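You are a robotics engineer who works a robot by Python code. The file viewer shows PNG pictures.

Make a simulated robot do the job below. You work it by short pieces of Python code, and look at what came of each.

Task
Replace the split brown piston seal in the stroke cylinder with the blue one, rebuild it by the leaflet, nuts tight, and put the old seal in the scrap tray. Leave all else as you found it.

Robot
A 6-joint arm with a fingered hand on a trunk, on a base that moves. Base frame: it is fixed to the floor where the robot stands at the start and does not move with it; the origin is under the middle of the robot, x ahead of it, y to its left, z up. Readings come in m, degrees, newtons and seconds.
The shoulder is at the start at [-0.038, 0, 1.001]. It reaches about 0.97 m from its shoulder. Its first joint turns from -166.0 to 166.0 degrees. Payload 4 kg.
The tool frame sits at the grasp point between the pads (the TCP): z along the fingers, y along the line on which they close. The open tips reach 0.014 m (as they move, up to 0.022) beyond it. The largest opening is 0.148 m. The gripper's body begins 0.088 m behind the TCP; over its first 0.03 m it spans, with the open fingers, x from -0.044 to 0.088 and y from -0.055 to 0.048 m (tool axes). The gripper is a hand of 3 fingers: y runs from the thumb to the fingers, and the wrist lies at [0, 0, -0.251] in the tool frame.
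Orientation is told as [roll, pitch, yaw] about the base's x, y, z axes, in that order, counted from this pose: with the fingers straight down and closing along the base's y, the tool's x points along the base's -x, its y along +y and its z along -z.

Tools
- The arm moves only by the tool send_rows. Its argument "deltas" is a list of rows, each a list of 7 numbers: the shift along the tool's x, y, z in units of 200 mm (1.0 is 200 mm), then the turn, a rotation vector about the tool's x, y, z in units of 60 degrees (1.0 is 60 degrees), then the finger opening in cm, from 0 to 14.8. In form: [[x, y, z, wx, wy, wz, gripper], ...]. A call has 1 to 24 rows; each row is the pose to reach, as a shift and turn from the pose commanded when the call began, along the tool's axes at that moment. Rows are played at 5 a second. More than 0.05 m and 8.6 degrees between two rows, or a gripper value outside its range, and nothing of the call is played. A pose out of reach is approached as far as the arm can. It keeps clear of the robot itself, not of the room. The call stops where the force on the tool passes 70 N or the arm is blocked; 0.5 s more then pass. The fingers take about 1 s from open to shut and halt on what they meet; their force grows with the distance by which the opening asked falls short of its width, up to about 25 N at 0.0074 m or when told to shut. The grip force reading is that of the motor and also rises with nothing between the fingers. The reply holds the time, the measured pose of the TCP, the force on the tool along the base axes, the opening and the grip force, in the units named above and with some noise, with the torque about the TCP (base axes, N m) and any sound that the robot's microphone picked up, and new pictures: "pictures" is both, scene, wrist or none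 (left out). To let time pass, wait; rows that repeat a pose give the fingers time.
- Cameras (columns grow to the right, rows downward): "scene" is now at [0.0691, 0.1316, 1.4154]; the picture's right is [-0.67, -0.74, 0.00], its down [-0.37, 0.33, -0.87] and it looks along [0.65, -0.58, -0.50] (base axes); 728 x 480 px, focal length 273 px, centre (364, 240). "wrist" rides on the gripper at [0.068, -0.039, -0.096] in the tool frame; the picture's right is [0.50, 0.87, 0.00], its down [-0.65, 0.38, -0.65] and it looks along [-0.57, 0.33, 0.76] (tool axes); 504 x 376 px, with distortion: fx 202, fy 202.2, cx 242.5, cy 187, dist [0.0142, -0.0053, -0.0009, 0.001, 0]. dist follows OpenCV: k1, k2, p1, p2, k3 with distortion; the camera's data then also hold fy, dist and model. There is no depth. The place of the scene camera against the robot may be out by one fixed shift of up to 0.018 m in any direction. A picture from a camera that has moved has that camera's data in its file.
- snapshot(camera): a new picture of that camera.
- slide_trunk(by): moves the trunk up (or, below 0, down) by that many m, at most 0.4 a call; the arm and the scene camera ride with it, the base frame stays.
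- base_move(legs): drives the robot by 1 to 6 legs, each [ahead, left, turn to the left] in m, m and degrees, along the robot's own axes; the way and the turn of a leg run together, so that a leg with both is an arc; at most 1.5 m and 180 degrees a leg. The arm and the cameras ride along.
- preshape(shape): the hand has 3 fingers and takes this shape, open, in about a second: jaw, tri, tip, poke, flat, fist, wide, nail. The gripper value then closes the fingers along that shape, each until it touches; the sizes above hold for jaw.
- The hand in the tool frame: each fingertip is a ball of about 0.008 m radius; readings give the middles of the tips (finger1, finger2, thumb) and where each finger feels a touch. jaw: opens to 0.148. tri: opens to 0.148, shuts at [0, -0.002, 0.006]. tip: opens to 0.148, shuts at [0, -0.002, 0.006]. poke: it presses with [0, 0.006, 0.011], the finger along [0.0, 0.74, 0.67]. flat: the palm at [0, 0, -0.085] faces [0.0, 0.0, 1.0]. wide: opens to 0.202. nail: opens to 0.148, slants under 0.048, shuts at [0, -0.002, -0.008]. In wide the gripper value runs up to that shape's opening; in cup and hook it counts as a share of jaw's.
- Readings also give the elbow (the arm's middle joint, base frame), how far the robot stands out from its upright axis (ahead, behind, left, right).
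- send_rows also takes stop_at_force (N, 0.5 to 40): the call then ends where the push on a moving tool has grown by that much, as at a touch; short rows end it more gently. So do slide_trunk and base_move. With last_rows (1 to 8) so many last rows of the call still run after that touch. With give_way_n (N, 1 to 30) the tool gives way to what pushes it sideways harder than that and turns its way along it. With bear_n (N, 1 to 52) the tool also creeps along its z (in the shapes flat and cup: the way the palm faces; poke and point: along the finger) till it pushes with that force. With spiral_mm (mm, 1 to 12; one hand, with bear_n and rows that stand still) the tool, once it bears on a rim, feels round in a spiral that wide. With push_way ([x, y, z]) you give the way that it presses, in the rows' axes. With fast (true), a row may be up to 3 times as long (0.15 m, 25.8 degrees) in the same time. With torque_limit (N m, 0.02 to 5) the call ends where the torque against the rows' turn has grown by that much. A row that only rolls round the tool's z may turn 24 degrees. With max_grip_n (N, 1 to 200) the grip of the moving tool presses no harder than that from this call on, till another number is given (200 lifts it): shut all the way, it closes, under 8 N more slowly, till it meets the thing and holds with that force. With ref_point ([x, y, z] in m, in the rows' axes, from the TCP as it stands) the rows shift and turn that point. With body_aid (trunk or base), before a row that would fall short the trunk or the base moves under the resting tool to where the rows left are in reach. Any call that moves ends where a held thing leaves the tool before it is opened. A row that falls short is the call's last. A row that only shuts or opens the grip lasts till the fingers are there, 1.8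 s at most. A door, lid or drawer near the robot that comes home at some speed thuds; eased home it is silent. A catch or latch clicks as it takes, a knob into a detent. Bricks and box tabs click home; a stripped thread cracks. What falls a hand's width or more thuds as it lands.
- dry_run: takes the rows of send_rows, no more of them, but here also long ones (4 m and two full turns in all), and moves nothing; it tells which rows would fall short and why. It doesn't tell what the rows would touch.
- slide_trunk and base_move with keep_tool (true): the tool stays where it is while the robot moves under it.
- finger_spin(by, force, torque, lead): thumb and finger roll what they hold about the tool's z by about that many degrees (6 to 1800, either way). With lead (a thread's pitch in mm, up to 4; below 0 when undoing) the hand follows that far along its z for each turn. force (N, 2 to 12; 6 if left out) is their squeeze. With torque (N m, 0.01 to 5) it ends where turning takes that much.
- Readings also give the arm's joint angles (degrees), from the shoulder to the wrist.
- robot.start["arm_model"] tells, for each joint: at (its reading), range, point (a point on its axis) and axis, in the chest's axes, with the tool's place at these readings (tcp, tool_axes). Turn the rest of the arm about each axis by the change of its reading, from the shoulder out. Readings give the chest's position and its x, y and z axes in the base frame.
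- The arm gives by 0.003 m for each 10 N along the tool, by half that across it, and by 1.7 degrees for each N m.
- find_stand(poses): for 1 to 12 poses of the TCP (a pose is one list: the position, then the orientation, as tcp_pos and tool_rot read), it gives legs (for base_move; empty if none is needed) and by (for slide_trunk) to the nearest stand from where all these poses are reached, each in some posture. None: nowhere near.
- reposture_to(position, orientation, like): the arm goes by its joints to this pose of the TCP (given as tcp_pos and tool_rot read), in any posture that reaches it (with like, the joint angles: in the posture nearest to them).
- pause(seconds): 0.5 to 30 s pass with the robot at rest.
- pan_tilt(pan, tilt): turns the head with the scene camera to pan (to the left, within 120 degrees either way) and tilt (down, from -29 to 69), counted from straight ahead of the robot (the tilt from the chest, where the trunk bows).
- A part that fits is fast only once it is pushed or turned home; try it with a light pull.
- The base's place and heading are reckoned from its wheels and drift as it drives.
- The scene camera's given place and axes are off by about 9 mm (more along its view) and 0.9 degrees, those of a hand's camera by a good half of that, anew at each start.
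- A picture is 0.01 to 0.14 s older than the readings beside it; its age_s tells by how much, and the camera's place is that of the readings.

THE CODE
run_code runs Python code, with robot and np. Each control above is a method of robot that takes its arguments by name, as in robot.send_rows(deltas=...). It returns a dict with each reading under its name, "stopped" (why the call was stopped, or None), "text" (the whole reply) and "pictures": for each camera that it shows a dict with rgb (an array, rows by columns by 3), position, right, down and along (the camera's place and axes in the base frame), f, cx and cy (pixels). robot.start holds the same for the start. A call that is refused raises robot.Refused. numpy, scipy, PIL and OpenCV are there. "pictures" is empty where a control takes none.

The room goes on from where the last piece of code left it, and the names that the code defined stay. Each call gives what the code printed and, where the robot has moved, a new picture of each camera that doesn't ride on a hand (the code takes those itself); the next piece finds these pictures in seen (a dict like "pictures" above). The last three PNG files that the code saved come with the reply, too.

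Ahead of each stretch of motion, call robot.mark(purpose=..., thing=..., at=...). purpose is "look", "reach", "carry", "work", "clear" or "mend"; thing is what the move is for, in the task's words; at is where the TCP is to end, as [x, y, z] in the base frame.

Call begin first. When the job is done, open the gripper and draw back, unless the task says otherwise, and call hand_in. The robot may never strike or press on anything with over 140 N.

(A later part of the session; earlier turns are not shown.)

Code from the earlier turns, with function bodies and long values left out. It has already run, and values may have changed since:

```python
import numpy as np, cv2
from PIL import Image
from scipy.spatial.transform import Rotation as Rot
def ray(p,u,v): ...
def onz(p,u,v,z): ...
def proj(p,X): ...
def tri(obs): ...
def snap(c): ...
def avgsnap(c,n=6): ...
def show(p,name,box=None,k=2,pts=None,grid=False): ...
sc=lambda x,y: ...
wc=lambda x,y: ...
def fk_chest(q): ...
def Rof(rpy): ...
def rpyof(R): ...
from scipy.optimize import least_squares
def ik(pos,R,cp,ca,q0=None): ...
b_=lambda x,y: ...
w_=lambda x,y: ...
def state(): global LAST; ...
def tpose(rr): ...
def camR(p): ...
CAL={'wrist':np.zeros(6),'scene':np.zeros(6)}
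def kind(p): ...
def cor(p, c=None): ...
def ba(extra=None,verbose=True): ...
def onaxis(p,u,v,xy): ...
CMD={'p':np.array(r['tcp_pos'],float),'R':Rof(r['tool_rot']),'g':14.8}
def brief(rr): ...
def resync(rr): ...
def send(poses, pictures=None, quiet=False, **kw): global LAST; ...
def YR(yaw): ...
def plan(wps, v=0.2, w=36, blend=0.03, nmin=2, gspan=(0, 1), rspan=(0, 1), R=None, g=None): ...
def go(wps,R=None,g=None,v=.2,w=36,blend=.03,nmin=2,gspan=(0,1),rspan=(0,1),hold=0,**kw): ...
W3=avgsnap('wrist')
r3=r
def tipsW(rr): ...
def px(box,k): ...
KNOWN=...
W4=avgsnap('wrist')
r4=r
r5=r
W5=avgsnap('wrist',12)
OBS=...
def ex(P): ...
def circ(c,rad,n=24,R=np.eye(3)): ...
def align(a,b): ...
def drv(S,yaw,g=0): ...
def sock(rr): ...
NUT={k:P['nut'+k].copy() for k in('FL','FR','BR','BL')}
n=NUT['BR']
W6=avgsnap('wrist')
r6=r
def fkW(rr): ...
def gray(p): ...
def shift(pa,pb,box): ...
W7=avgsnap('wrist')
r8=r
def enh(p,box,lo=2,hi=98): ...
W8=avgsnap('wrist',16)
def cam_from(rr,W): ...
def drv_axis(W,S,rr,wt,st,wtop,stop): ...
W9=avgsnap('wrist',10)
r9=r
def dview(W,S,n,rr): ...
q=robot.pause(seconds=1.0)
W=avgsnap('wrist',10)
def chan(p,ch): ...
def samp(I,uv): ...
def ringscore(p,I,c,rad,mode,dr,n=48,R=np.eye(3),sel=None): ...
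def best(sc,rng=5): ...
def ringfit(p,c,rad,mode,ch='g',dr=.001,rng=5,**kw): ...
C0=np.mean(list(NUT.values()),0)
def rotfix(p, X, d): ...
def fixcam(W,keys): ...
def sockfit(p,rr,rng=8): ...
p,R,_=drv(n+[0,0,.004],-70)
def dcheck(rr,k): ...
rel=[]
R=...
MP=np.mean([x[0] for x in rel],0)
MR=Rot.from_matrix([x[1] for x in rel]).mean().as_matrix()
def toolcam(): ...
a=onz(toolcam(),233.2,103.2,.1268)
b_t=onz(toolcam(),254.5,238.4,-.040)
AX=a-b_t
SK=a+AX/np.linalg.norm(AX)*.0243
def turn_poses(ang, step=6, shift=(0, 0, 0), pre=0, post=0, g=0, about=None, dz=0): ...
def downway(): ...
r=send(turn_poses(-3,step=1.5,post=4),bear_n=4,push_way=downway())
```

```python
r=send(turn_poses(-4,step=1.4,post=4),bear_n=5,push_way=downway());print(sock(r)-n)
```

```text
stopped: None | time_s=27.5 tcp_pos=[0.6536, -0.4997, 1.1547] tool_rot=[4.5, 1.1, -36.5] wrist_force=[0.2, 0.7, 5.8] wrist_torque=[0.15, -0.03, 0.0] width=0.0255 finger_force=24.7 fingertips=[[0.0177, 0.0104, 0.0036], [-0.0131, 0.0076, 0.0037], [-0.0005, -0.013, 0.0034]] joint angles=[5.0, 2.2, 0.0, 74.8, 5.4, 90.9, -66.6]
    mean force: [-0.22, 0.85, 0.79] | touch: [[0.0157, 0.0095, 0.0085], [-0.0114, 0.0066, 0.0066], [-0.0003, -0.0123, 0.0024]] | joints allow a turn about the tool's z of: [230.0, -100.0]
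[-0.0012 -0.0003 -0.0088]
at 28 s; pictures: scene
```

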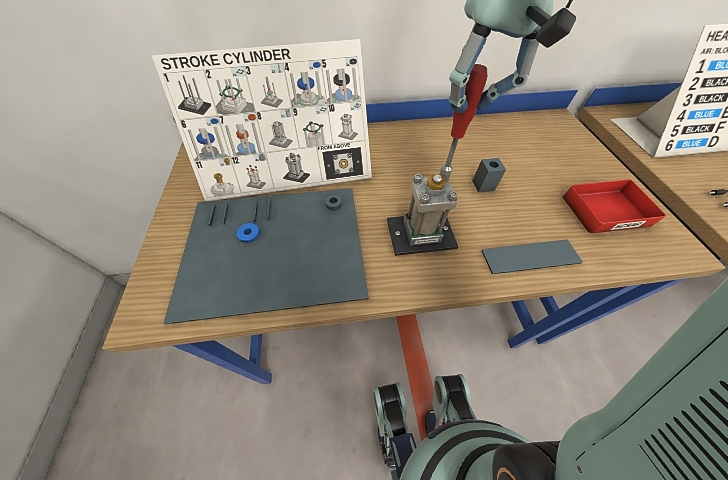

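```python
Wa=avgsnap('wrist',4)
for i in range(4):
    r=send(turn_poses(10,step=5),torque_limit=1.2)
    if r['stopped']: break
print(sock(r)-n)
e=dcheck(r,'BR')
```

```text
stopped: None | time_s=28.3 tcp_pos=[0.6556, -0.4977, 1.1534] tool_rot=[4.4, 0.9, -27.1] wrist_force=[-1.2, 1.4, 4.4] wrist_torque=[0.08, 0.0, -0.15] width=0.0255 finger_force=24.7 fingertips=[[0.0177, 0.0104, 0.0036], [-0.0131, 0.0076, 0.0037], [-0.0005, -0.013, 0.0034]] joint angles=[4.9, 2.8, 0.0, 74.0, 5.5, 91.7, -75.8]
    touch: [[0.0169, 0.0082, 0.0084], [-0.011, 0.0068, 0.0087], [-0.0007, -0.012, 0.0026]] | joints allow a turn about the tool's z of: [240.0, -90.0]
stopped: None | time_s=29.1 tcp_pos=[0.6556, -0.4976, 1.1534] tool_rot=[4.6, 0.9, -17.1] wrist_force=[-1.1, 1.0, 2.7] wrist_torque=[0.12, 0.03, -0.15] width=0.0255 finger_force=25.1 fingertips=[[0.0177, 0.0104, 0.0036], [-0.0131, 0.0076, 0.0037], [-0.0005, -0.013, 0.0034]] joint angles=[4.9, 3.4, 0.0, 73.3, 5.6, 92.8, -85.8]
    touch: [[0.0173, 0.0081, 0.0083], [-0.0112, 0.0064, 0.0081], [0.0006, -0.0118, 0.0032]] | joints allow a turn about the tool's z of: [250.0, -80.0]
stopped: None | time_s=29.9 tcp_pos=[0.6557, -0.4973, 1.1549] tool_rot=[4.6, 0.9, -6.8] wrist_force=[-0.5, 1.0, 4.9] wrist_torque=[0.16, -0.01, -0.14] width=0.0255 finger_force=25.0 fingertips=[[0.0177, 0.0104, 0.0036], [-0.0131, 0.0076, 0.0037], [-0.0005, -0.013, 0.0034]] joint angles=[4.7, 3.9, 0.0, 72.5, 5.3, 93.7, -95.8]
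    touch: [[0.0167, 0.0078, 0.0082], [-0.0116, 0.0077, 0.0077], [0.0002, -0.0121, 0.0028]] | joints allow a turn about the tool's z of: [260.0, -70.0]
stopped: None | time_s=30.6 tcp_pos=[0.6552, -0.4968, 1.1548] tool_rot=[4.6, 0.7, 3.0] wrist_force=[-0.3, 1.1, 4.4] wrist_torque=[0.13, -0.04, -0.11] width=0.0255 finger_force=25.7 fingertips=[[0.0177, 0.0104, 0.0036], [-0.0131, 0.0076, 0.0037], [-0.0005, -0.013, 0.0034]] joint angles=[4.6, 4.3, 0.0, 72.0, 5.3, 94.4, -105.5]
    touch: [[0.0167, 0.0082, 0.0068], [-0.0108, 0.0067, 0.0083], [0.0, -0.0117, 0.0032]] | joints allow a turn about the tool's z of: [270.0, -60.0]
[ 0.0008  0.0012 -0.0087]
cam shift ['FL', 'FR'] [[2.6, 3.2], [3.3, 4.2]]
socket top px [235.6836 104.3949] [-0.1995 -1.4572] 4.47
socket bottom - nut [-0.0003  0.0002 -0.0087]
at 31 s; pictures: scene, w.png, a.png
```

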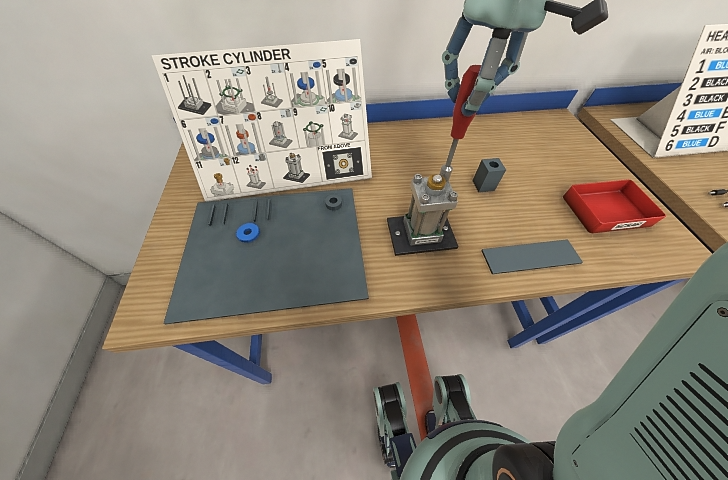

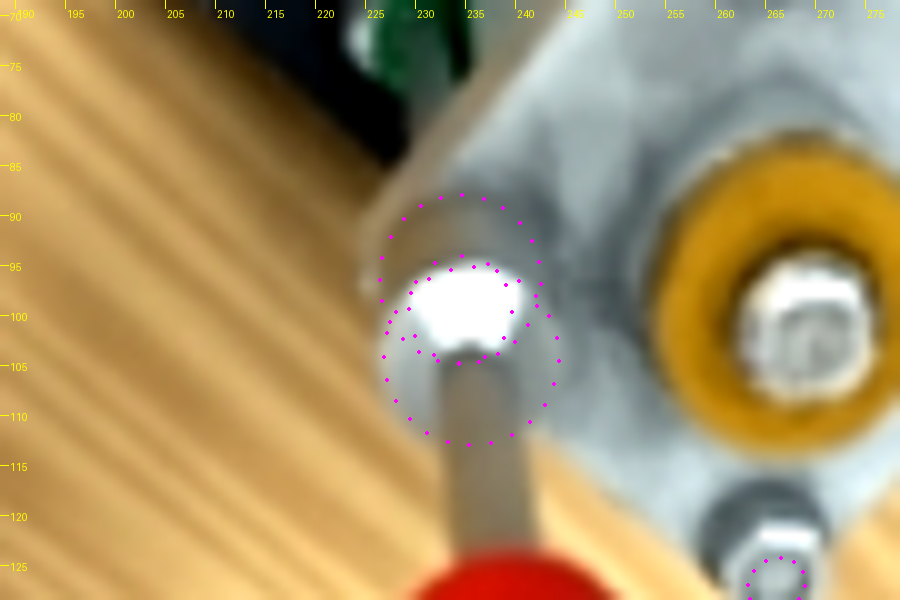

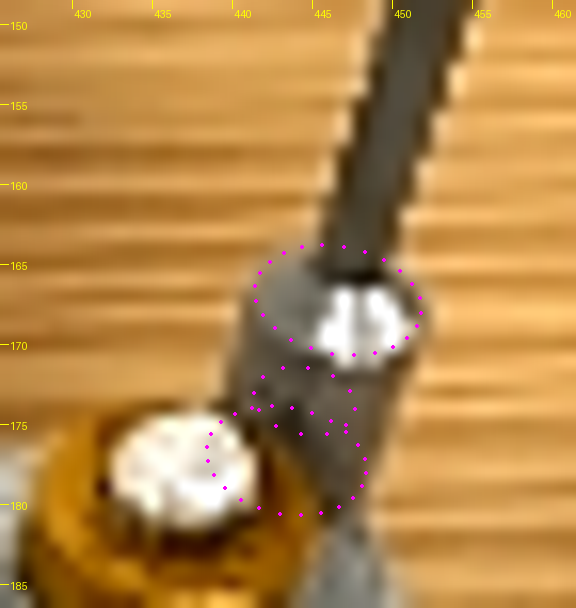

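```python
VIEWS=[(W7,q),(W8,r8),(W9,r9)]
Wb=avgsnap('wrist',6)
for i in range(2):
    r=send(turn_poses(25,step=8.4),torque_limit=.6)
    if r['stopped']: break
print(sock(r)-n)
Wc_=avgsnap('wrist',6);show(cor(Wc_),'w.png',(140,20,340,270),4,grid=20,pts=sum([circ(NUT[j],.0036,12) for j in NUT],[]))
```

```text
stopped: None | time_s=31.6 tcp_pos=[0.6538, -0.494, 1.1537] tool_rot=[4.6, 0.8, 28.4] wrist_force=[0.6, 1.8, 5.5] wrist_torque=[0.18, -0.1, -0.08] width=0.0254 finger_force=25.7 fingertips=[[0.0177, 0.0104, 0.0036], [-0.0131, 0.0076, 0.0037], [-0.0005, -0.013, 0.0034]] joint angles=[3.5, 5.4, 0.0, 70.3, 3.7, 96.5, -129.8]
    touch: [[0.0161, 0.0097, 0.0067], [-0.0121, 0.0056, 0.0092], [-0.0009, -0.0123, 0.0032]] | joints allow a turn about the tool's z of: [300.0, -40.0]
stopped: None | time_s=32.6 tcp_pos=[0.6538, -0.494, 1.154] tool_rot=[4.7, 0.6, 53.0] wrist_force=[-0.2, 2.5, 4.7] wrist_torque=[0.21, -0.02, -0.05] width=0.0254 finger_force=24.9 fingertips=[[0.0185, 0.0107, 0.0036], [-0.0131, 0.0076, 0.0037], [-0.0005, -0.013, 0.0034]] joint angles=[2.4, 5.9, 0.0, 69.7, 2.0, 97.6, -153.5]
    touch: [[0.0165, 0.0099, 0.0064], [-0.0125, 0.0047, 0.009], [0.0002, -0.0119, 0.0027]] | joints allow a turn about the tool's z of: [320.0, -10.0]
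[-0.0002  0.003  -0.0095]
at 33 s; pictures: scene, w.png
```

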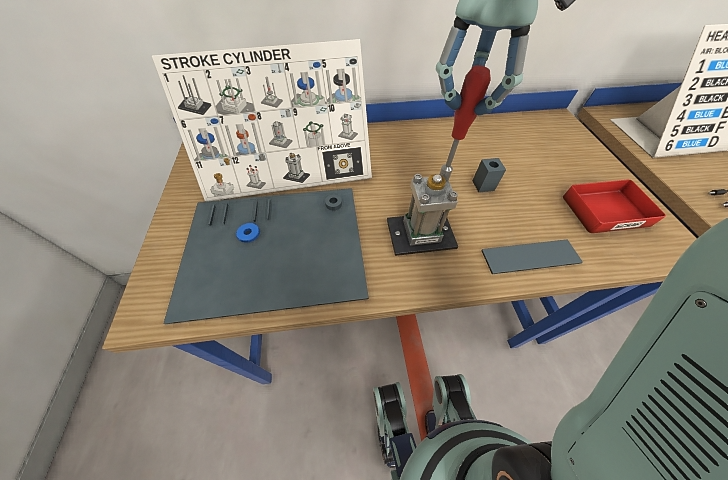

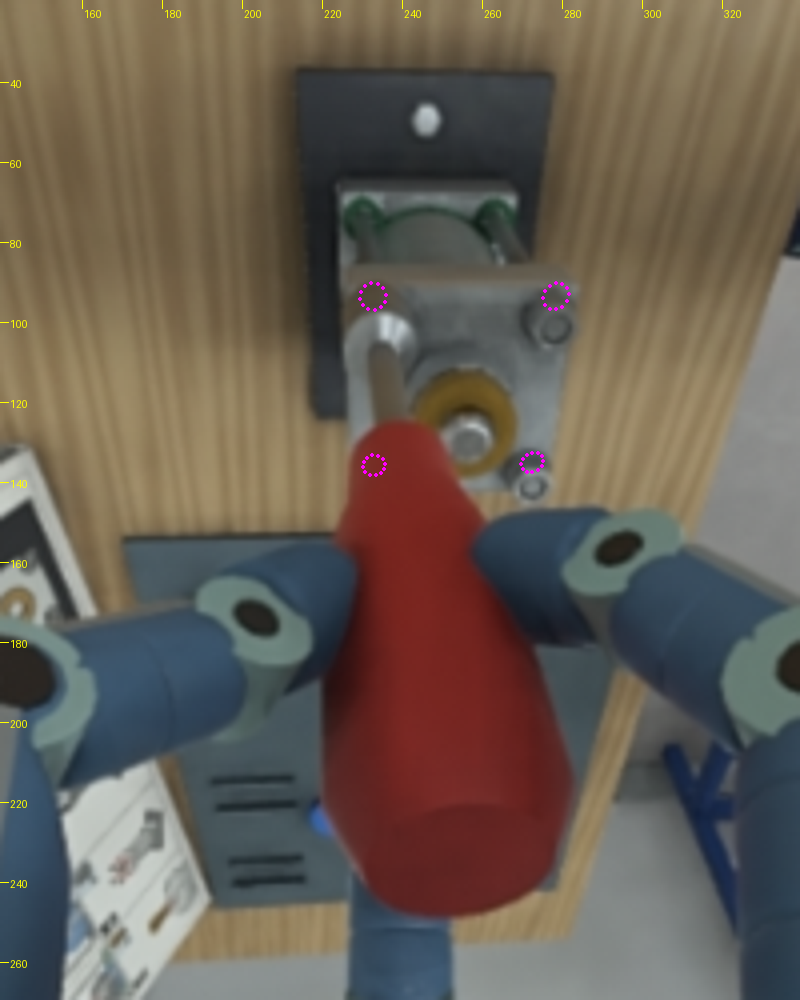

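```python
def addnuts(Wx,keys,rng=5,pre=(0,0)):
    p=cor(Wx)
    if any(pre): p=rotfix(p,C0,np.array(pre,float))
    out=[]
    for k in keys:
        uv,d,s=ringfit(p,NUT[k],.0036,'dark',dr=.0013,rng=rng);out.append((k,d.round(1).tolist(),round(s,1)))
        if s>.8: OBS.append((Wx,'nut'+k,*uv,.3))
    print(out)
for Wx in(W7,W8,W9): addnuts(Wx,['FL','FR','BL'])
addnuts(Wa,['FL','FR','BL'],3,(2,1.5));addnuts(Wb,['FL','FR'],3,(3,3.5));addnuts(Wc_,['FL','FR'],3,(-.5,7))
show(Wc_,'w.png',(160,25,300,165),9,grid=10)
show(Wb,'a.png',(160,20,330,170),7,grid=10)
```

```text
[('FL', [0.7, -0.7], np.float64(5.1)), ('FR', [0.8, -0.8], np.float64(2.6)), ('BL', [0.4, -0.8], np.float64(3.1))]
[('FL', [0.7, -1.5], np.float64(5.4)), ('FR', [0.6, -1.4], np.float64(2.4)), ('BL', [0.6, -1.3], np.float64(3.3))]
[('FL', [-0.6, -1.7], np.float64(5.7)), ('FR', [-0.4, -1.9], np.float64(1.5)), ('BL', [-0.7, -1.8], np.float64(3.1))]
[('FL', [-0.1, -0.1], np.float64(4.2)), ('FR', [0.4, -0.2], np.float64(2.4)), ('BL', [-0.1, -0.6], np.float64(2.0))]
[('FL', [-0.4, -0.4], np.float64(2.5)), ('FR', [0.1, 0.2], np.float64(2.7))]
[('FL', [0.7, -0.4], np.float64(1.4)), ('FR', [1.0, 0.6], np.float64(1.5))]
at 33 s; pictures: w.png, a.png
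```

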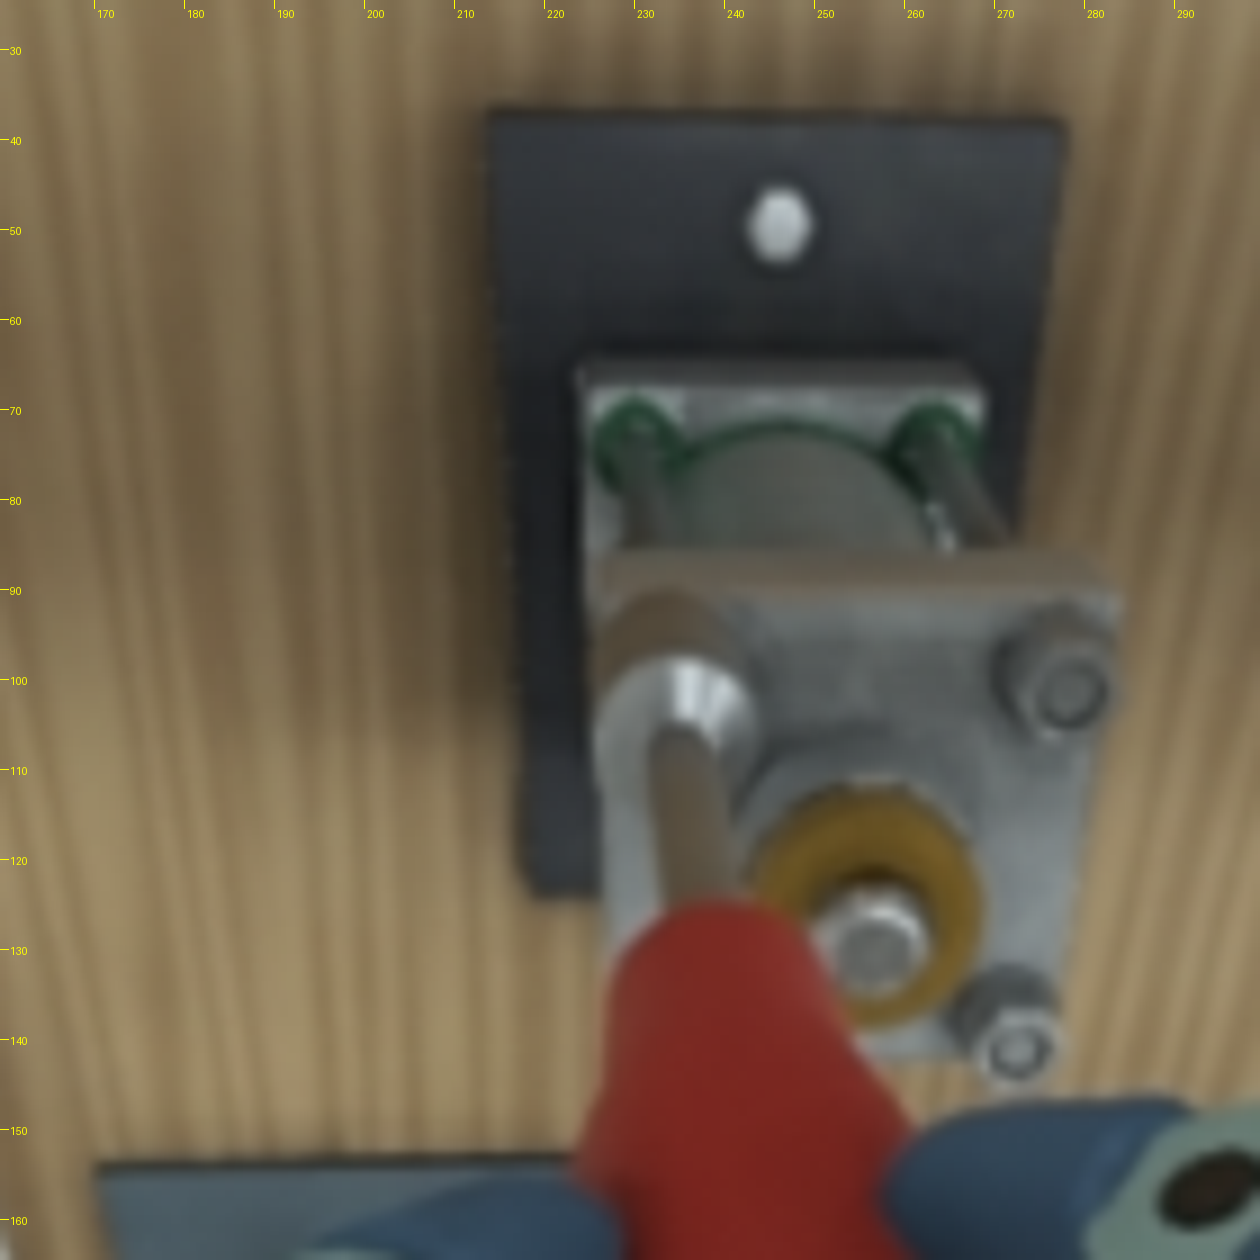

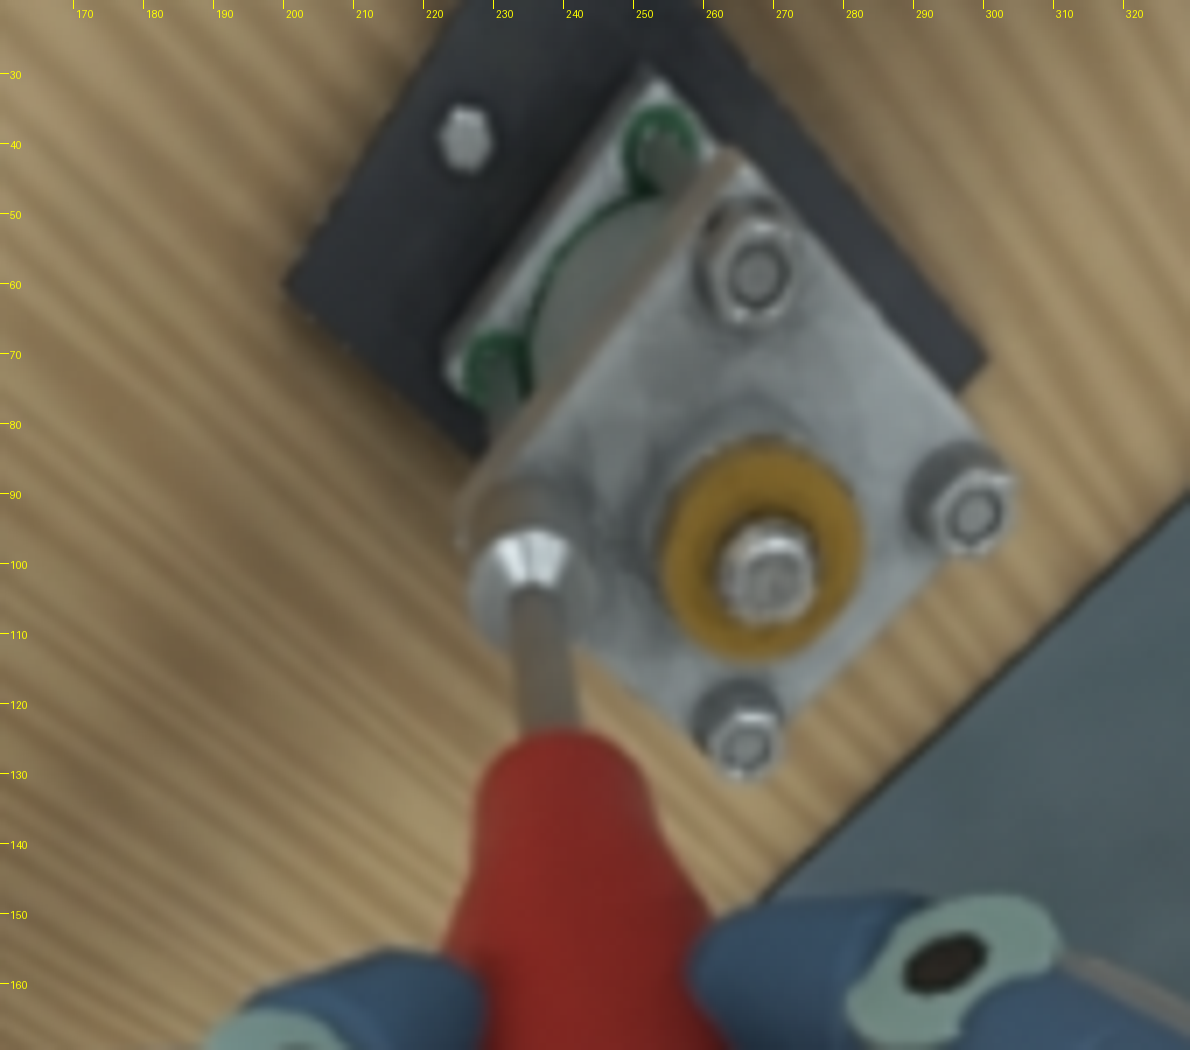

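```python
f=px((160,25),9);OBS+=[(Wc_,'bolt',*f(779,226),.4),(Wc_,'rodtop',*f(874,953),.5),(Wc_,'plateBR',*f(486,116),.7),(Wc_,'plateFR',*f(1068,128),.7),(Wc_,'matBR',*f(95,1168),.7)]
f=px((160,20),7);OBS+=[(Wb,'bolt',*f(466,141),.4),(Wb,'rodtop',*f(768,580),.5),(Wb,'plateBR',*f(283,286),.7),(Wb,'nutBL',*f(746,748),.4)]
def ba2(extra=None,verbose=True,sp=.0007,sr=.15):
    names=sorted({o[1] for o in OBS});names=[n for n in names if sum(o[1]==n for o in OBS)>1]
    X0=np.array([tri([(cor(p),u,v) for p,m,u,v,sg in OBS if m==n])[0] for n in names]);ix={n:i for i,n in enumerate(names)}
    views=[]
    for o in OBS+KNOWN:
        if not any(o[0] is v for v in views): views.append(o[0])
    wv=[i for i,v in enumerate(views) if kind(v)=='wrist'];nv=len(wv)
    D=[]
    for v in views:
        ob=[o for o in OBS if o[0] is v and o[1] in ix];kn=[o for o in KNOWN if o[0] is v]
        D.append(([ix[o[1]] for o in ob],np.array([o[1] for o in kn]).reshape(-1,3),np.array([o[2:4] for o in ob+kn]),np.array([o[4] for o in ob+kn])[:,None],[o[1] for o in ob]+['tip']*len(kn)))
    def parts(x):
        C={'wrist':x[:6],'scene':x[6:12]};E=x[12:12+6*nv].reshape(-1,6);X=x[12+6*nv:].reshape(-1,3);res=[]
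        for i,v in enumerate(views):
            ii,kn,uv,sg,_=D[i];c=C[kind(v)];rr=[]
            if ii: rr.append(proj(cor(v,c+(E[wv.index(i)] if i in wv else 0)),X[ii]))
            if len(kn): rr.append(proj(cor(v,c),kn))
            res.append((np.vstack(rr)-uv)/sg)
        return res,E,X
    def f(x):
        res,E,X=parts(x)
        return np.r_[np.vstack(res).ravel(),(E[:,:3]/sp).ravel(),(E[:,3:]/np.radians(sr)).ravel(),x[:3]/.004,x[3:6]/np.radians(.5),x[6:9]/.012,x[9:12]/np.radians(.8),extra({n:X[i] for n,i in ix.items()}) if extra else []]
    o=least_squares(f,np.r_[CAL['wrist'],CAL['scene'],np.zeros(6*nv),X0.ravel()],x_scale=.001,loss='soft_l1',f_scale=1.5,max_nfev=30)
    CAL['wrist']=o.x[:6];CAL['scene']=o.x[6:12];res,E,X=parts(o.x);P={n:X[i] for n,i in ix.items()}
    sd=np.sqrt(np.diag(np.linalg.inv(o.jac.T@o.jac)))
    for k,sl in (('wrist',0),('scene',6)): print(k,(CAL[k][:3]*1e3).round(1),np.degrees(CAL[k][3:]).round(2),'sd',(sd[sl:sl+3]*1e3).round(1),np.degrees(sd[sl+3:sl+6]).round(2))
    print('rms',np.sqrt(np.mean(o.fun**2)).round(2))
    for i,rs in enumerate(res):
        for j,x in enumerate(rs):
            if np.linalg.norm(x)>2.8: print('bad',i,kind(views[i]),D[i][4][j],(x*D[i][3][j]).round(1))
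    if verbose:
        print(np.c_[E[:,:3]*1e3,np.degrees(E[:,3:])].round(2))
        for n in names: print(n,P[n])
    return P
P=ba2(ex)
```

```text
wrist [-0.2 -2.  -2. ] [0.09 0.42 0.35] sd [0.7 0.6 0.9] [0.16 0.18 0.17]
scene [ 5.5  5.4 -2.1] [-0.85 -0.16 -0.07] sd [2.2 2.6 2.7] [0.24 0.23 0.17]
rms 0.59
bad 0 scene tip [ 3.4 -0.2]
bad 1 wrist tip [7.6 2.6]
bad 2 wrist tip [-3.9  2.2]
[[ 0.1   0.38 -0.97 -0.15  0.12  0.08]
 [-0.    0.18  0.18 -0.03 -0.02 -0.07]
 [ 0.44 -0.03 -0.28 -0.    0.03  0.09]
 [ 0.28 -0.56 -0.23  0.11  0.03  0.01]
 [-0.15 -0.02 -0.08  0.01 -0.03 -0.01]
 [-0.1   0.08  0.27 -0.04 -0.02 -0.01]
 [ 0.53  0.44 -0.01 -0.07  0.09  0.06]
 [-0.03 -0.24 -0.24  0.06 -0.01  0.01]
 [-0.34 -0.2  -0.06  0.04 -0.06 -0.03]
 [ 0.22 -1.69 -0.52  0.2   0.02 -0.08]]
baseFRt [ 0.59   -0.4929  0.8961]
blockBLt [ 0.752  -0.6627  0.9284]
blockFLb [ 0.7089 -0.6558  0.8616]
blockFLt [ 0.7093 -0.6567  0.9286]
blockFRb [ 0.7025 -0.6982  0.8615]
blockFRt [ 0.703  -0.6986  0.9287]
blockhole [ 0.7266 -0.6807  0.93  ]
bolt [ 0.6209 -0.5188  0.8735]
boltL [ 0.6374 -0.4098  0.8752]
drvtop [ 0.7268 -0.6808  1.0591]
matBR [ 0.8057 -0.3505  0.864 ]
matFR [ 0.5108 -0.3045  0.864 ]
nutBL [ 0.6584 -0.4434  1.0131]
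nutBR [ 0.6508 -0.4942  1.0131]
nutFL [ 0.6076 -0.4358  1.0131]
nutFR [ 0.6    -0.4866  1.0132]
plateBL [ 0.6885 -0.4024  0.8694]
plateBR [ 0.6674 -0.54    0.8651]
plateFR [ 0.5705 -0.5256  0.8667]
rodtop [ 0.6295 -0.465   1.0307]
smBL [ 0.551  -0.5736  0.8642]
smBR [ 0.5209 -0.7714  0.8642]
smFL [ 0.4927 -0.5654  0.8638]
smFR [ 0.4638 -0.7609  0.864 ]
sockTop [ 0.6532 -0.4993  1.0593]
at 33 s; pictures: none, as the robot has not moved
```

```python
NUT={k:P['nut'+k].copy() for k in('FL','FR','BR','BL')};C0=np.mean(list(NUT.values()),0)
def topview(p,c,half=.011,n=220):
    g=np.linspace(half,-half,n);Y,X=np.meshgrid(g,g)   # rows: x falls, columns: y falls (as seen from the robot)
    pts=np.stack([c[0]+X.ravel(),c[1]+Y.ravel(),np.full(n*n,c[2])],1);uv=proj(p,pts).astype(np.float32)
    return cv2.remap(p['rgb'],uv[:,0].reshape(n,n),uv[:,1].reshape(n,n),cv2.INTER_CUBIC)
def hexang(p,c):
    I=chan(p,'g');a=np.linspace(0,2*np.pi,120,endpoint=False);z=0
    for rad in(.0052,.0055,.0058):
        v=samp(I,proj(p,np.stack([c[0]+rad*np.cos(a),c[1]+rad*np.sin(a),np.full(120,c[2]-.0005)],1)));z=z+np.mean(v*np.exp(6j*a))
    return round(np.degrees(np.angle(z))/6%60,1),round(abs(z)/3,1)
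rows=[]
for k in('FL','FR','BL'):
    row=[];out=[]
    for Wx in(W5,W7,W9,Wa,Wb):
        p=cor(Wx);uv,d,sc_=ringfit(p,NUT[k],.0036,'dark',dr=.0013,rng=3);p=rotfix(p,NUT[k],d)
        im=topview(p,NUT[k]).astype(float);im=(im-im.min())/(im.max()-im.min())*255;row.append(im.astype(np.uint8));out.append(hexang(p,NUT[k]))
    rows.append(np.hstack(row));print(k,[(float(a),float(b)) for a,b in out])
Image.fromarray(np.vstack(rows)).save('a.png')
```

```text
FL [(50.7, 2.7), (47.7, 3.2), (47.7, 2.8), (3.1, 0.9), (3.6, 1.4)]
FR [(49.0, 1.7), (49.9, 3.0), (49.6, 1.3), (55.1, 1.9), (4.2, 0.8)]
BL [(59.1, 0.9), (57.8, 1.7), (53.4, 1.6), (1.4, 0.6), (19.3, 0.8)]
at 33 s; pictures: a.png
```

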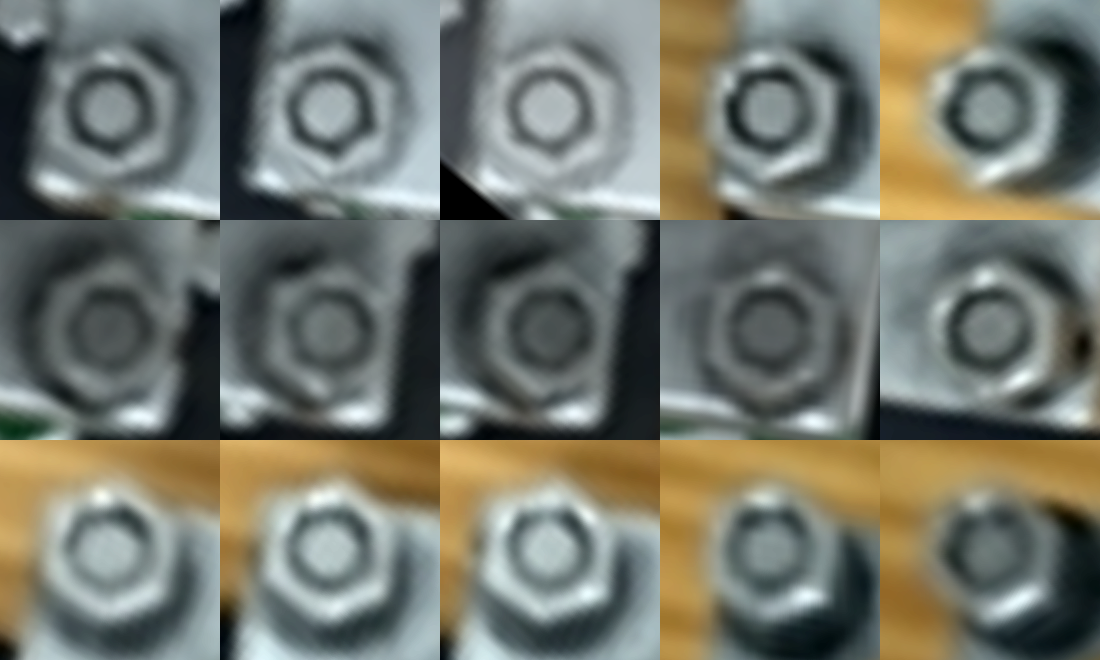

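```python
a=onz(toolcam(),235,105,.1268);b_t=onz(toolcam(),253,237.5,-.040);print(a,b_t)
AX=a-b_t;SK=a+AX/np.linalg.norm(AX)*.0243;print(SK,sock(r)-NUT['BR'])
def yawof(R): return rpyof(R)[2]
def to_nut(k,yaw,gap=.003,up=.018,back=-3,hold=2):
    # lift the socket clear, swing to nut k while turning to yaw
    s0=CMD['p']+CMD['R']@SK;n=NUT[k];y0=yawof(CMD['R']@align(AX,np.array([0,0,1.])).T)
    ps=[]
    for i in(1,2,3): ps.append(drv([s0[0],s0[1],s0[2]+(n[2]+.008-s0[2])*(i/3)**1.3],y0+back*min(1,i/2)))
    y1=y0+back;N=max(6,int(np.ceil(abs(yaw-y1)/8.2))+1);w=np.ones(N);w[0]=w[-1]=.5;cs=np.cumsum(w)/w.sum()
    for s in cs:
        h=np.clip((s-.1)/.75,0,1);h=h*h*(3-2*h);xy=s0[:2]+(n[:2]-s0[:2])*h
        z=n[2]+np.interp(s,[0,.15,.75,1],[.008,up,up,gap]);ps.append(drv([*xy,z],y1+(yaw-y1)*s))
    ps+=[ps[-1]]*hold
    while ps: rr=send(ps[:24],quiet=len(ps)>24);ps=ps[24:]
    return rr
resync(r)
robot.mark(purpose='work',thing='loosen the back left nut with the driver',at=drv(NUT['BL']-[0,0,.009],-100)[0].tolist())
r=to_nut('BL',-105,gap=.004)
print(sock(r)-NUT['BL']);e=dcheck(r,'BL')
```

```text
[ 0.002  -0.0074  0.1268] [ 0.0037  0.0047 -0.04  ]
[ 0.0017 -0.0092  0.151 ] [-0.0015 -0.0005 -0.0104]
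stopped: None | time_s=38.2 tcp_pos=[0.6557, -0.4472, 1.1673] tool_rot=[4.1, 0.0, -104.5] wrist_force=[-0.4, -0.1, -1.8] wrist_torque=[-0.01, 0.02, 0.02] width=0.0256 finger_force=25.2 fingertips=[[0.0181, 0.01, 0.0037], [-0.0131, 0.0076, 0.0037], [-0.0005, -0.013, 0.0034]] joint angles=[-6.3, -0.6, 0.0, 76.6, -2.2, 88.8, 12.2]
    mean force: [-0.1, 0.15, -0.94] | touch: [[0.018, 0.0105, 0.0055], [-0.011, 0.0069, 0.0068], [0.0002, -0.0127, 0.0032]] | joints allow a turn about the tool's z of: [160.0, -180.0]
[-0.0006 -0.0026  0.0029]
cam shift ['FL', 'FR', 'BR'] [[-0.6, -0.9], [-0.4, -0.8], [-0.2, -0.7]]
socket top px [233.0171 102.6785] [-1.0073 -1.6781] 4.36
socket bottom - nut [-0.0021 -0.0011  0.0029]
at 38 s; pictures: scene, w.png, a.png
```

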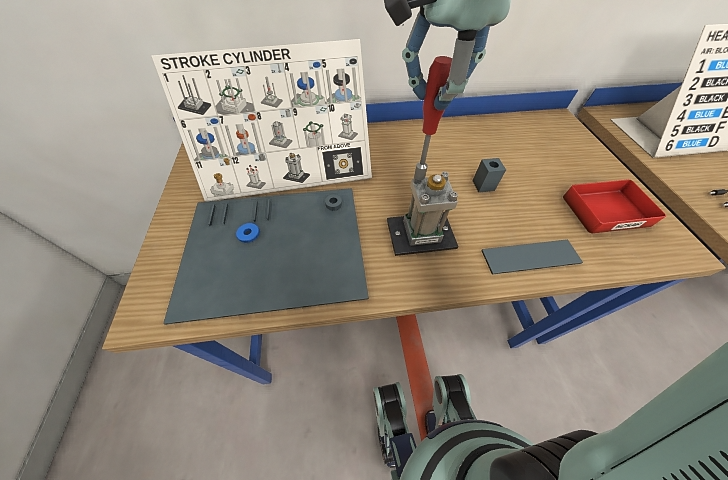

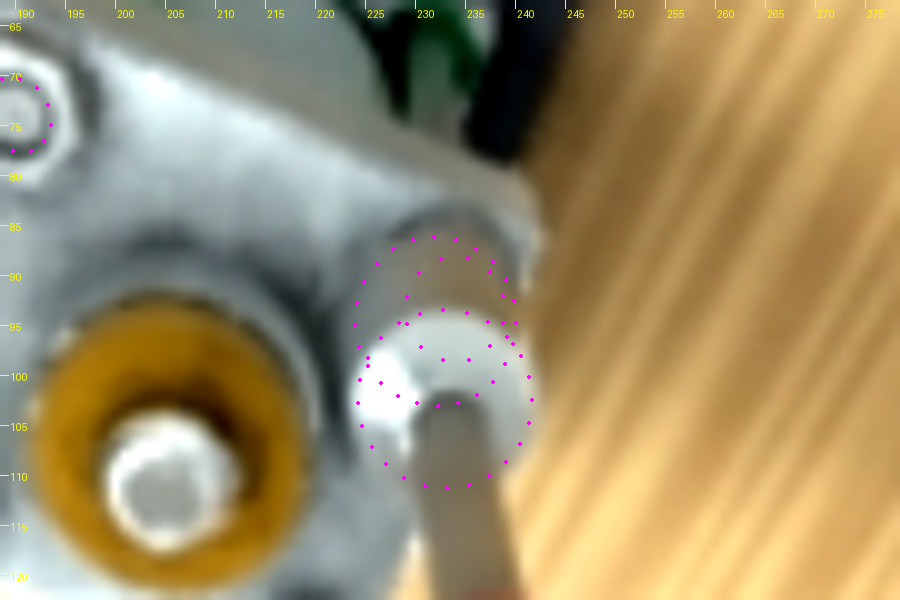

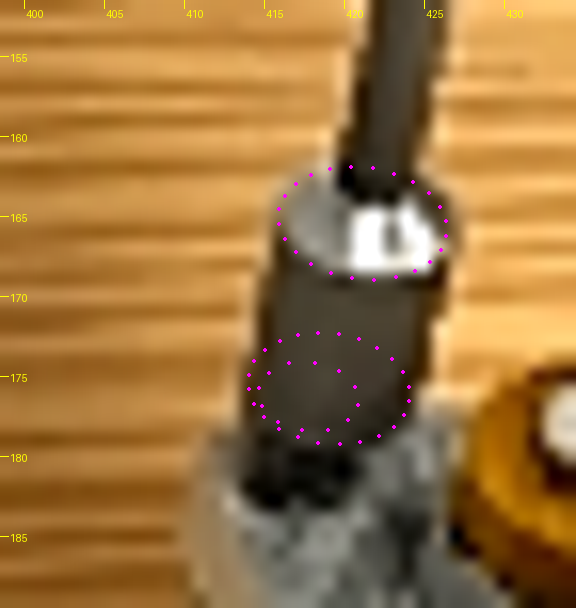

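```python
a=onz(toolcam(),233.1,102.8,.1268);b_t=onz(toolcam(),254.5,238.4,-.040);AX=a-b_t;SK=a+AX/np.linalg.norm(AX)*.0243;print(SK)
def nudge(d,hold=1,**kw): return send([(CMD['p']+np.array(d),CMD['R'],CMD['g'])]*(1+hold),**kw)
r=nudge([-e[0],-e[1],-.0005],quiet=True)
r=send(turn_poses(12,step=1.5,pre=1,post=1),bear_n=4,push_way=downway(),torque_limit=.1);print(sock(r)-NUT['BL'])
e=dcheck(r,'BL')
```

```text
[ 0.0029 -0.0126  0.151 ]
stopped: stopped in row 10: the torque grew by the amount asked; the commanded pose is now the measured one | time_s=41.2 tcp_pos=[0.6568, -0.446, 1.1597] tool_rot=[4.2, -0.1, -93.7] wrist_force=[-0.6, 0.0, 1.3] wrist_torque=[-0.05, -0.05, -0.12] width=0.0249 finger_force=25.2 fingertips=[[0.0181, 0.01, 0.0037], [-0.0135, 0.0061, 0.0043], [-0.0005, -0.013, 0.0034]] joint angles=[-6.0, -0.4, 0.0, 77.3, -1.4, 87.6, 1.1]
    touch: [[0.0161, 0.0081, 0.0064], [-0.0107, 0.0073, 0.0081], [-0.0003, -0.0122, 0.0027]] | joints allow a turn about the tool's z of: [170.0, -170.0] | stopped in row 10: the torque grew by the amount asked; the commanded pose is now the measured one
[-0.0029  0.0001 -0.0049]
cam shift ['FL', 'FR', 'BR'] [[-1.9, -1.5], [-1.7, -1.2], [-1.1, -1.0]]
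socket top px [233.6073 102.2898] [2.9259 1.2265] 4.56
socket bottom - nut [ 0.0005  0.0002 -0.0049]
at 41 s; pictures: scene, w.png, a.png
```

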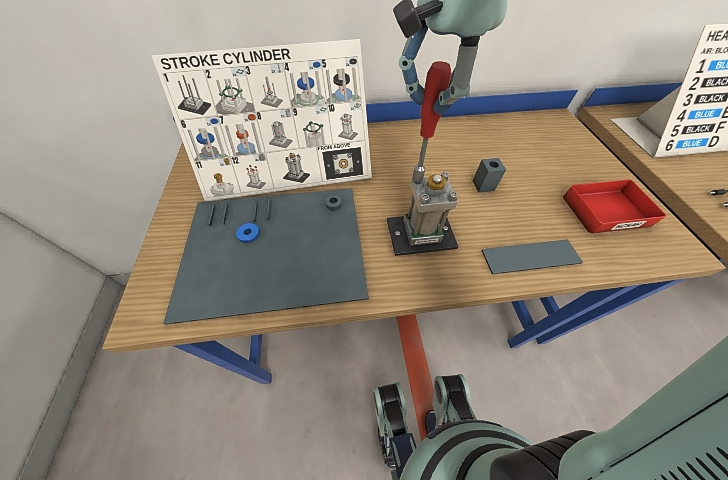

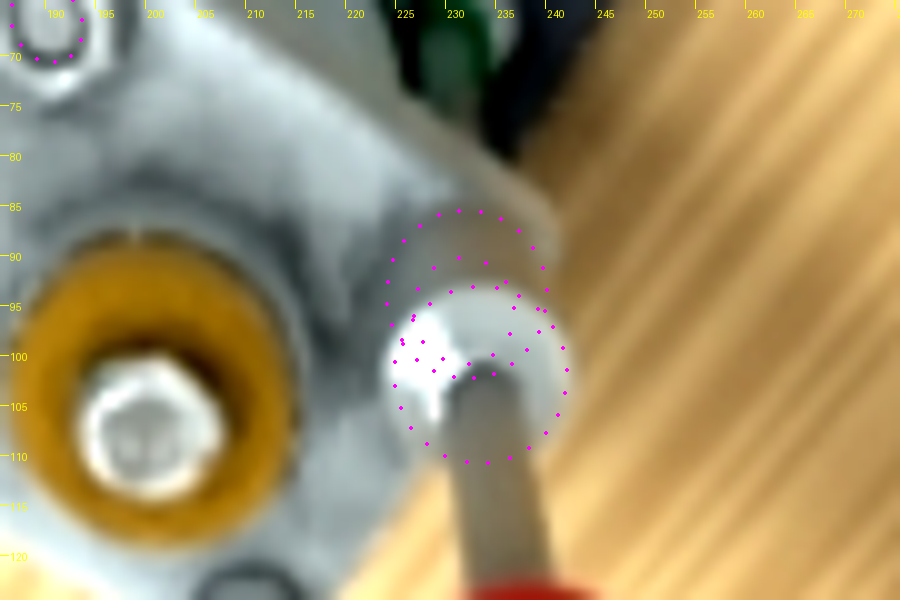

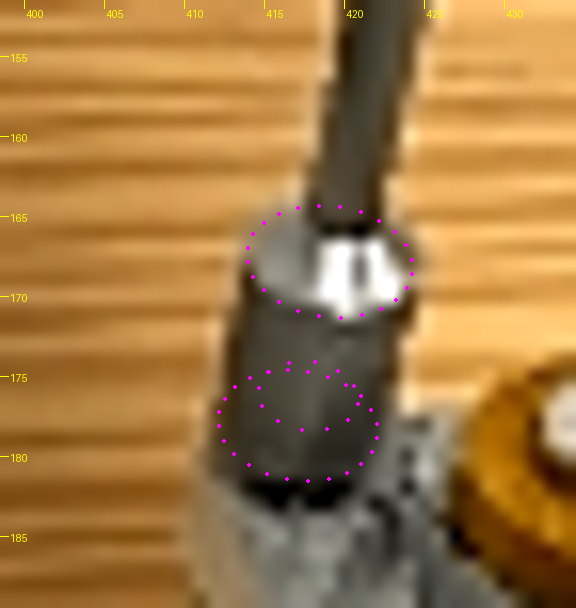

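```python
r=send(turn_poses(130,step=8.2),bear_n=3,push_way=downway(),torque_limit=.6);print(sock(r)-NUT['BL'])
if not r['stopped']:
    robot.mark(purpose='work',thing='loosen the front left nut with the driver',at=drv(NUT['FL']-[0,0,.009],-100)[0].tolist())
    r=to_nut('FL',-102,gap=.004)
    print(sock(r)-NUT['FL']);e=dcheck(r,'FL')
```

```text
stopped: None | time_s=44.9 tcp_pos=[0.6591, -0.4401, 1.1583] tool_rot=[4.3, -0.1, 36.7] wrist_force=[-0.2, 0.3, -1.3] wrist_torque=[0.05, -0.04, -0.03] width=0.0253 finger_force=24.3 fingertips=[[0.0191, 0.0085, 0.0041], [-0.013, 0.007, 0.004], [-0.0005, -0.013, 0.0034]] joint angles=[-4.5, 4.7, 0.0, 70.8, 2.5, 96.1, -130.4]
    touch: [[0.0155, 0.0091, 0.0066], [-0.0122, 0.0051, 0.008], [-0.0001, -0.0118, 0.003]] | joints allow a turn about the tool's z of: [300.0, -40.0]
[-0.0006  0.0007 -0.0063]
stopped: None | time_s=49.6 tcp_pos=[0.6047, -0.4377, 1.1691] tool_rot=[5.4, 0.0, -102.2] wrist_force=[-0.5, -0.6, -1.5] wrist_torque=[0.0, -0.03, 0.04] width=0.0253 finger_force=25.3 fingertips=[[0.0175, 0.0104, 0.0042], [-0.013, 0.007, 0.004], [-0.0005, -0.013, 0.0034]] joint angles=[-7.8, -9.7, 0.0, 87.5, -2.7, 85.7, 11.6]
    mean force: [0.05, -0.01, -1.65] | touch: [[0.0171, 0.0101, 0.006], [-0.0109, 0.0058, 0.0065], [-0.0005, -0.0124, 0.0026]] | joints allow a turn about the tool's z of: [160.0, -180.0]
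[-0.0006  0.0006  0.0045]
cam shift ['FR', 'BL'] [[-1.0, -1.3], [-0.5, -1.4]]
socket top px [232.7873 102.069 ] [0.8013 0.2926] 4.55
socket bottom - nut [0.0003 0.0005 0.0045]
at 50 s; pictures: scene, w.png, a.png
```

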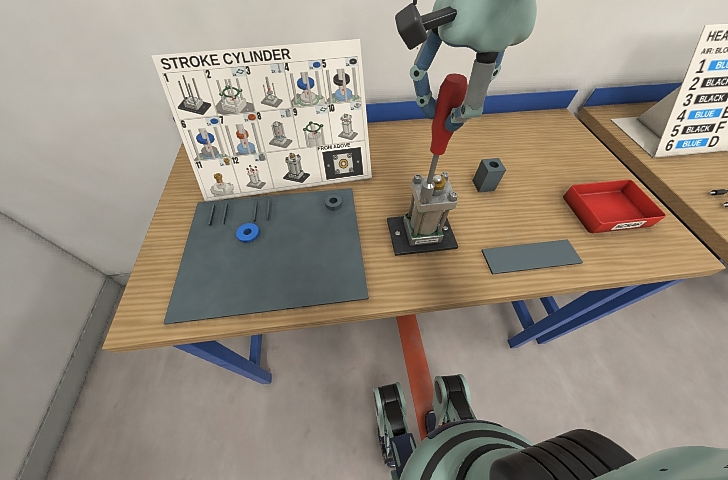

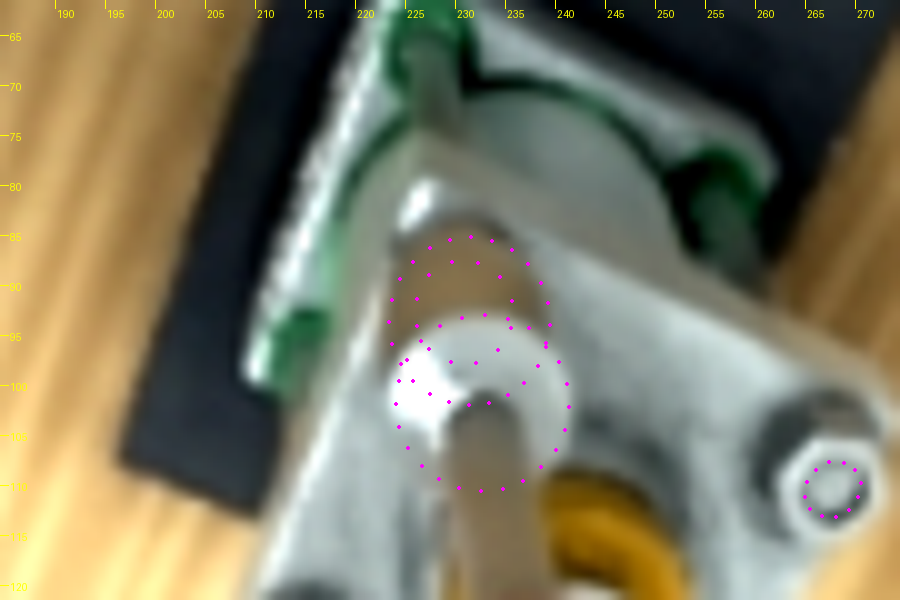

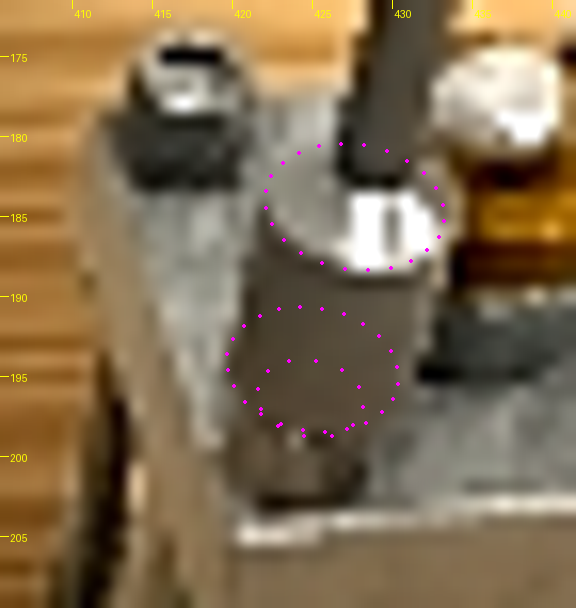

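```python
def seat(k,e,ang=8,force=4,tl=.1):
    if np.hypot(e[0],e[1])>.0009: nudge([-e[0],-e[1],-.0005],quiet=True);sh=np.zeros(3)
    else: sh=np.array([-e[0],-e[1],0])
    rr=send(turn_poses(ang,step=1.2,pre=3,post=1,shift=sh),bear_n=force,push_way=downway(),torque_limit=tl);d=sock(rr)-NUT[k];print('seat',d)
    return rr,d[2]
r,dz=seat('FL',e)
if dz<-.003:
    r=send(turn_poses(130,step=8.2),bear_n=3,push_way=downway(),torque_limit=.6);print(sock(r)-NUT['FL'])
    if not r['stopped']:
        robot.mark(purpose='work',thing='loosen the front right nut with the driver',at=drv(NUT['FR']-[0,0,.009],-100)[0].tolist())
        r=to_nut('FR',-102,gap=.004)
        print(sock(r)-NUT['FR']);e=dcheck(r,'FR')
else: e=dcheck(r,'FL')
```

```text
stopped: stopped in row 11: the torque grew by the amount asked; the commanded pose is now the measured one | time_s=52.4 tcp_pos=[0.6049, -0.439, 1.1572] tool_rot=[5.7, 0.0, -94.8] wrist_force=[-0.2, -0.1, 0.5] wrist_torque=[-0.01, -0.03, -0.09] width=0.0256 finger_force=24.8 fingertips=[[0.0175, 0.0104, 0.0042], [-0.013, 0.007, 0.004], [-0.0005, -0.013, 0.0034]] joint angles=[-6.9, -10.1, 0.0, 89.7, -1.7, 83.5, 3.2]
    touch: [[0.017, 0.0069, 0.0069], [-0.0105, 0.0063, 0.0066], [-0.0007, -0.012, 0.0025]] | joints allow a turn about the tool's z of: [170.0, -170.0] | stopped in row 11: the torque grew by the amount asked; the commanded pose is now the measured one
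seat [ 0.     -0.0005 -0.0074]
stopped: None | time_s=56.1 tcp_pos=[0.6108, -0.4355, 1.155] tool_rot=[5.8, -0.1, 35.6] wrist_force=[0.2, 1.1, 2.6] wrist_torque=[0.1, 0.04, -0.05] width=0.0252 finger_force=24.8 fingertips=[[0.0175, 0.0104, 0.0042], [-0.013, 0.007, 0.004], [-0.0004, -0.0135, 0.0027]] joint angles=[-3.8, -2.8, 0.0, 81.3, 3.8, 93.9, -130.0]
    touch: [[0.0166, 0.0085, 0.0074], [-0.011, 0.0064, 0.0077], [-0.0005, -0.0115, 0.0038]] | joints allow a turn about the tool's z of: [300.0, -40.0]
[-0.0005  0.001  -0.0096]
stopped: None | time_s=60.9 tcp_pos=[0.5981, -0.4916, 1.1677] tool_rot=[5.3, -0.1, -102.0] wrist_force=[-0.1, -1.0, -1.0] wrist_torque=[-0.01, -0.03, 0.02] width=0.0254 finger_force=24.8 fingertips=[[0.0175, 0.0104, 0.0042], [-0.013, 0.007, 0.004], [0.0007, -0.0129, 0.0035]] joint angles=[2.3, -9.8, 0.0, 87.6, 0.2, 85.7, 1.5]
    mean force: [-0.09, 0.17, -1.52] | touch: [[0.0166, 0.0086, 0.0067], [-0.0108, 0.0074, 0.0071], [0.0003, -0.0121, 0.0027]] | joints allow a turn about the tool's z of: [170.0, -170.0]
[ 0.     -0.0028  0.003 ]
cam shift ['FL', 'BR', 'BL'] [[-1.0, -1.5], [-0.6, -1.1], [-0.6, -1.3]]
socket top px [233.3295 101.0944] [ 1.3573 -2.0905] 3.27
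socket bottom - nut [ 0.0008 -0.0002  0.003 ]
at 61 s; pictures: scene, w.png, a.png
```

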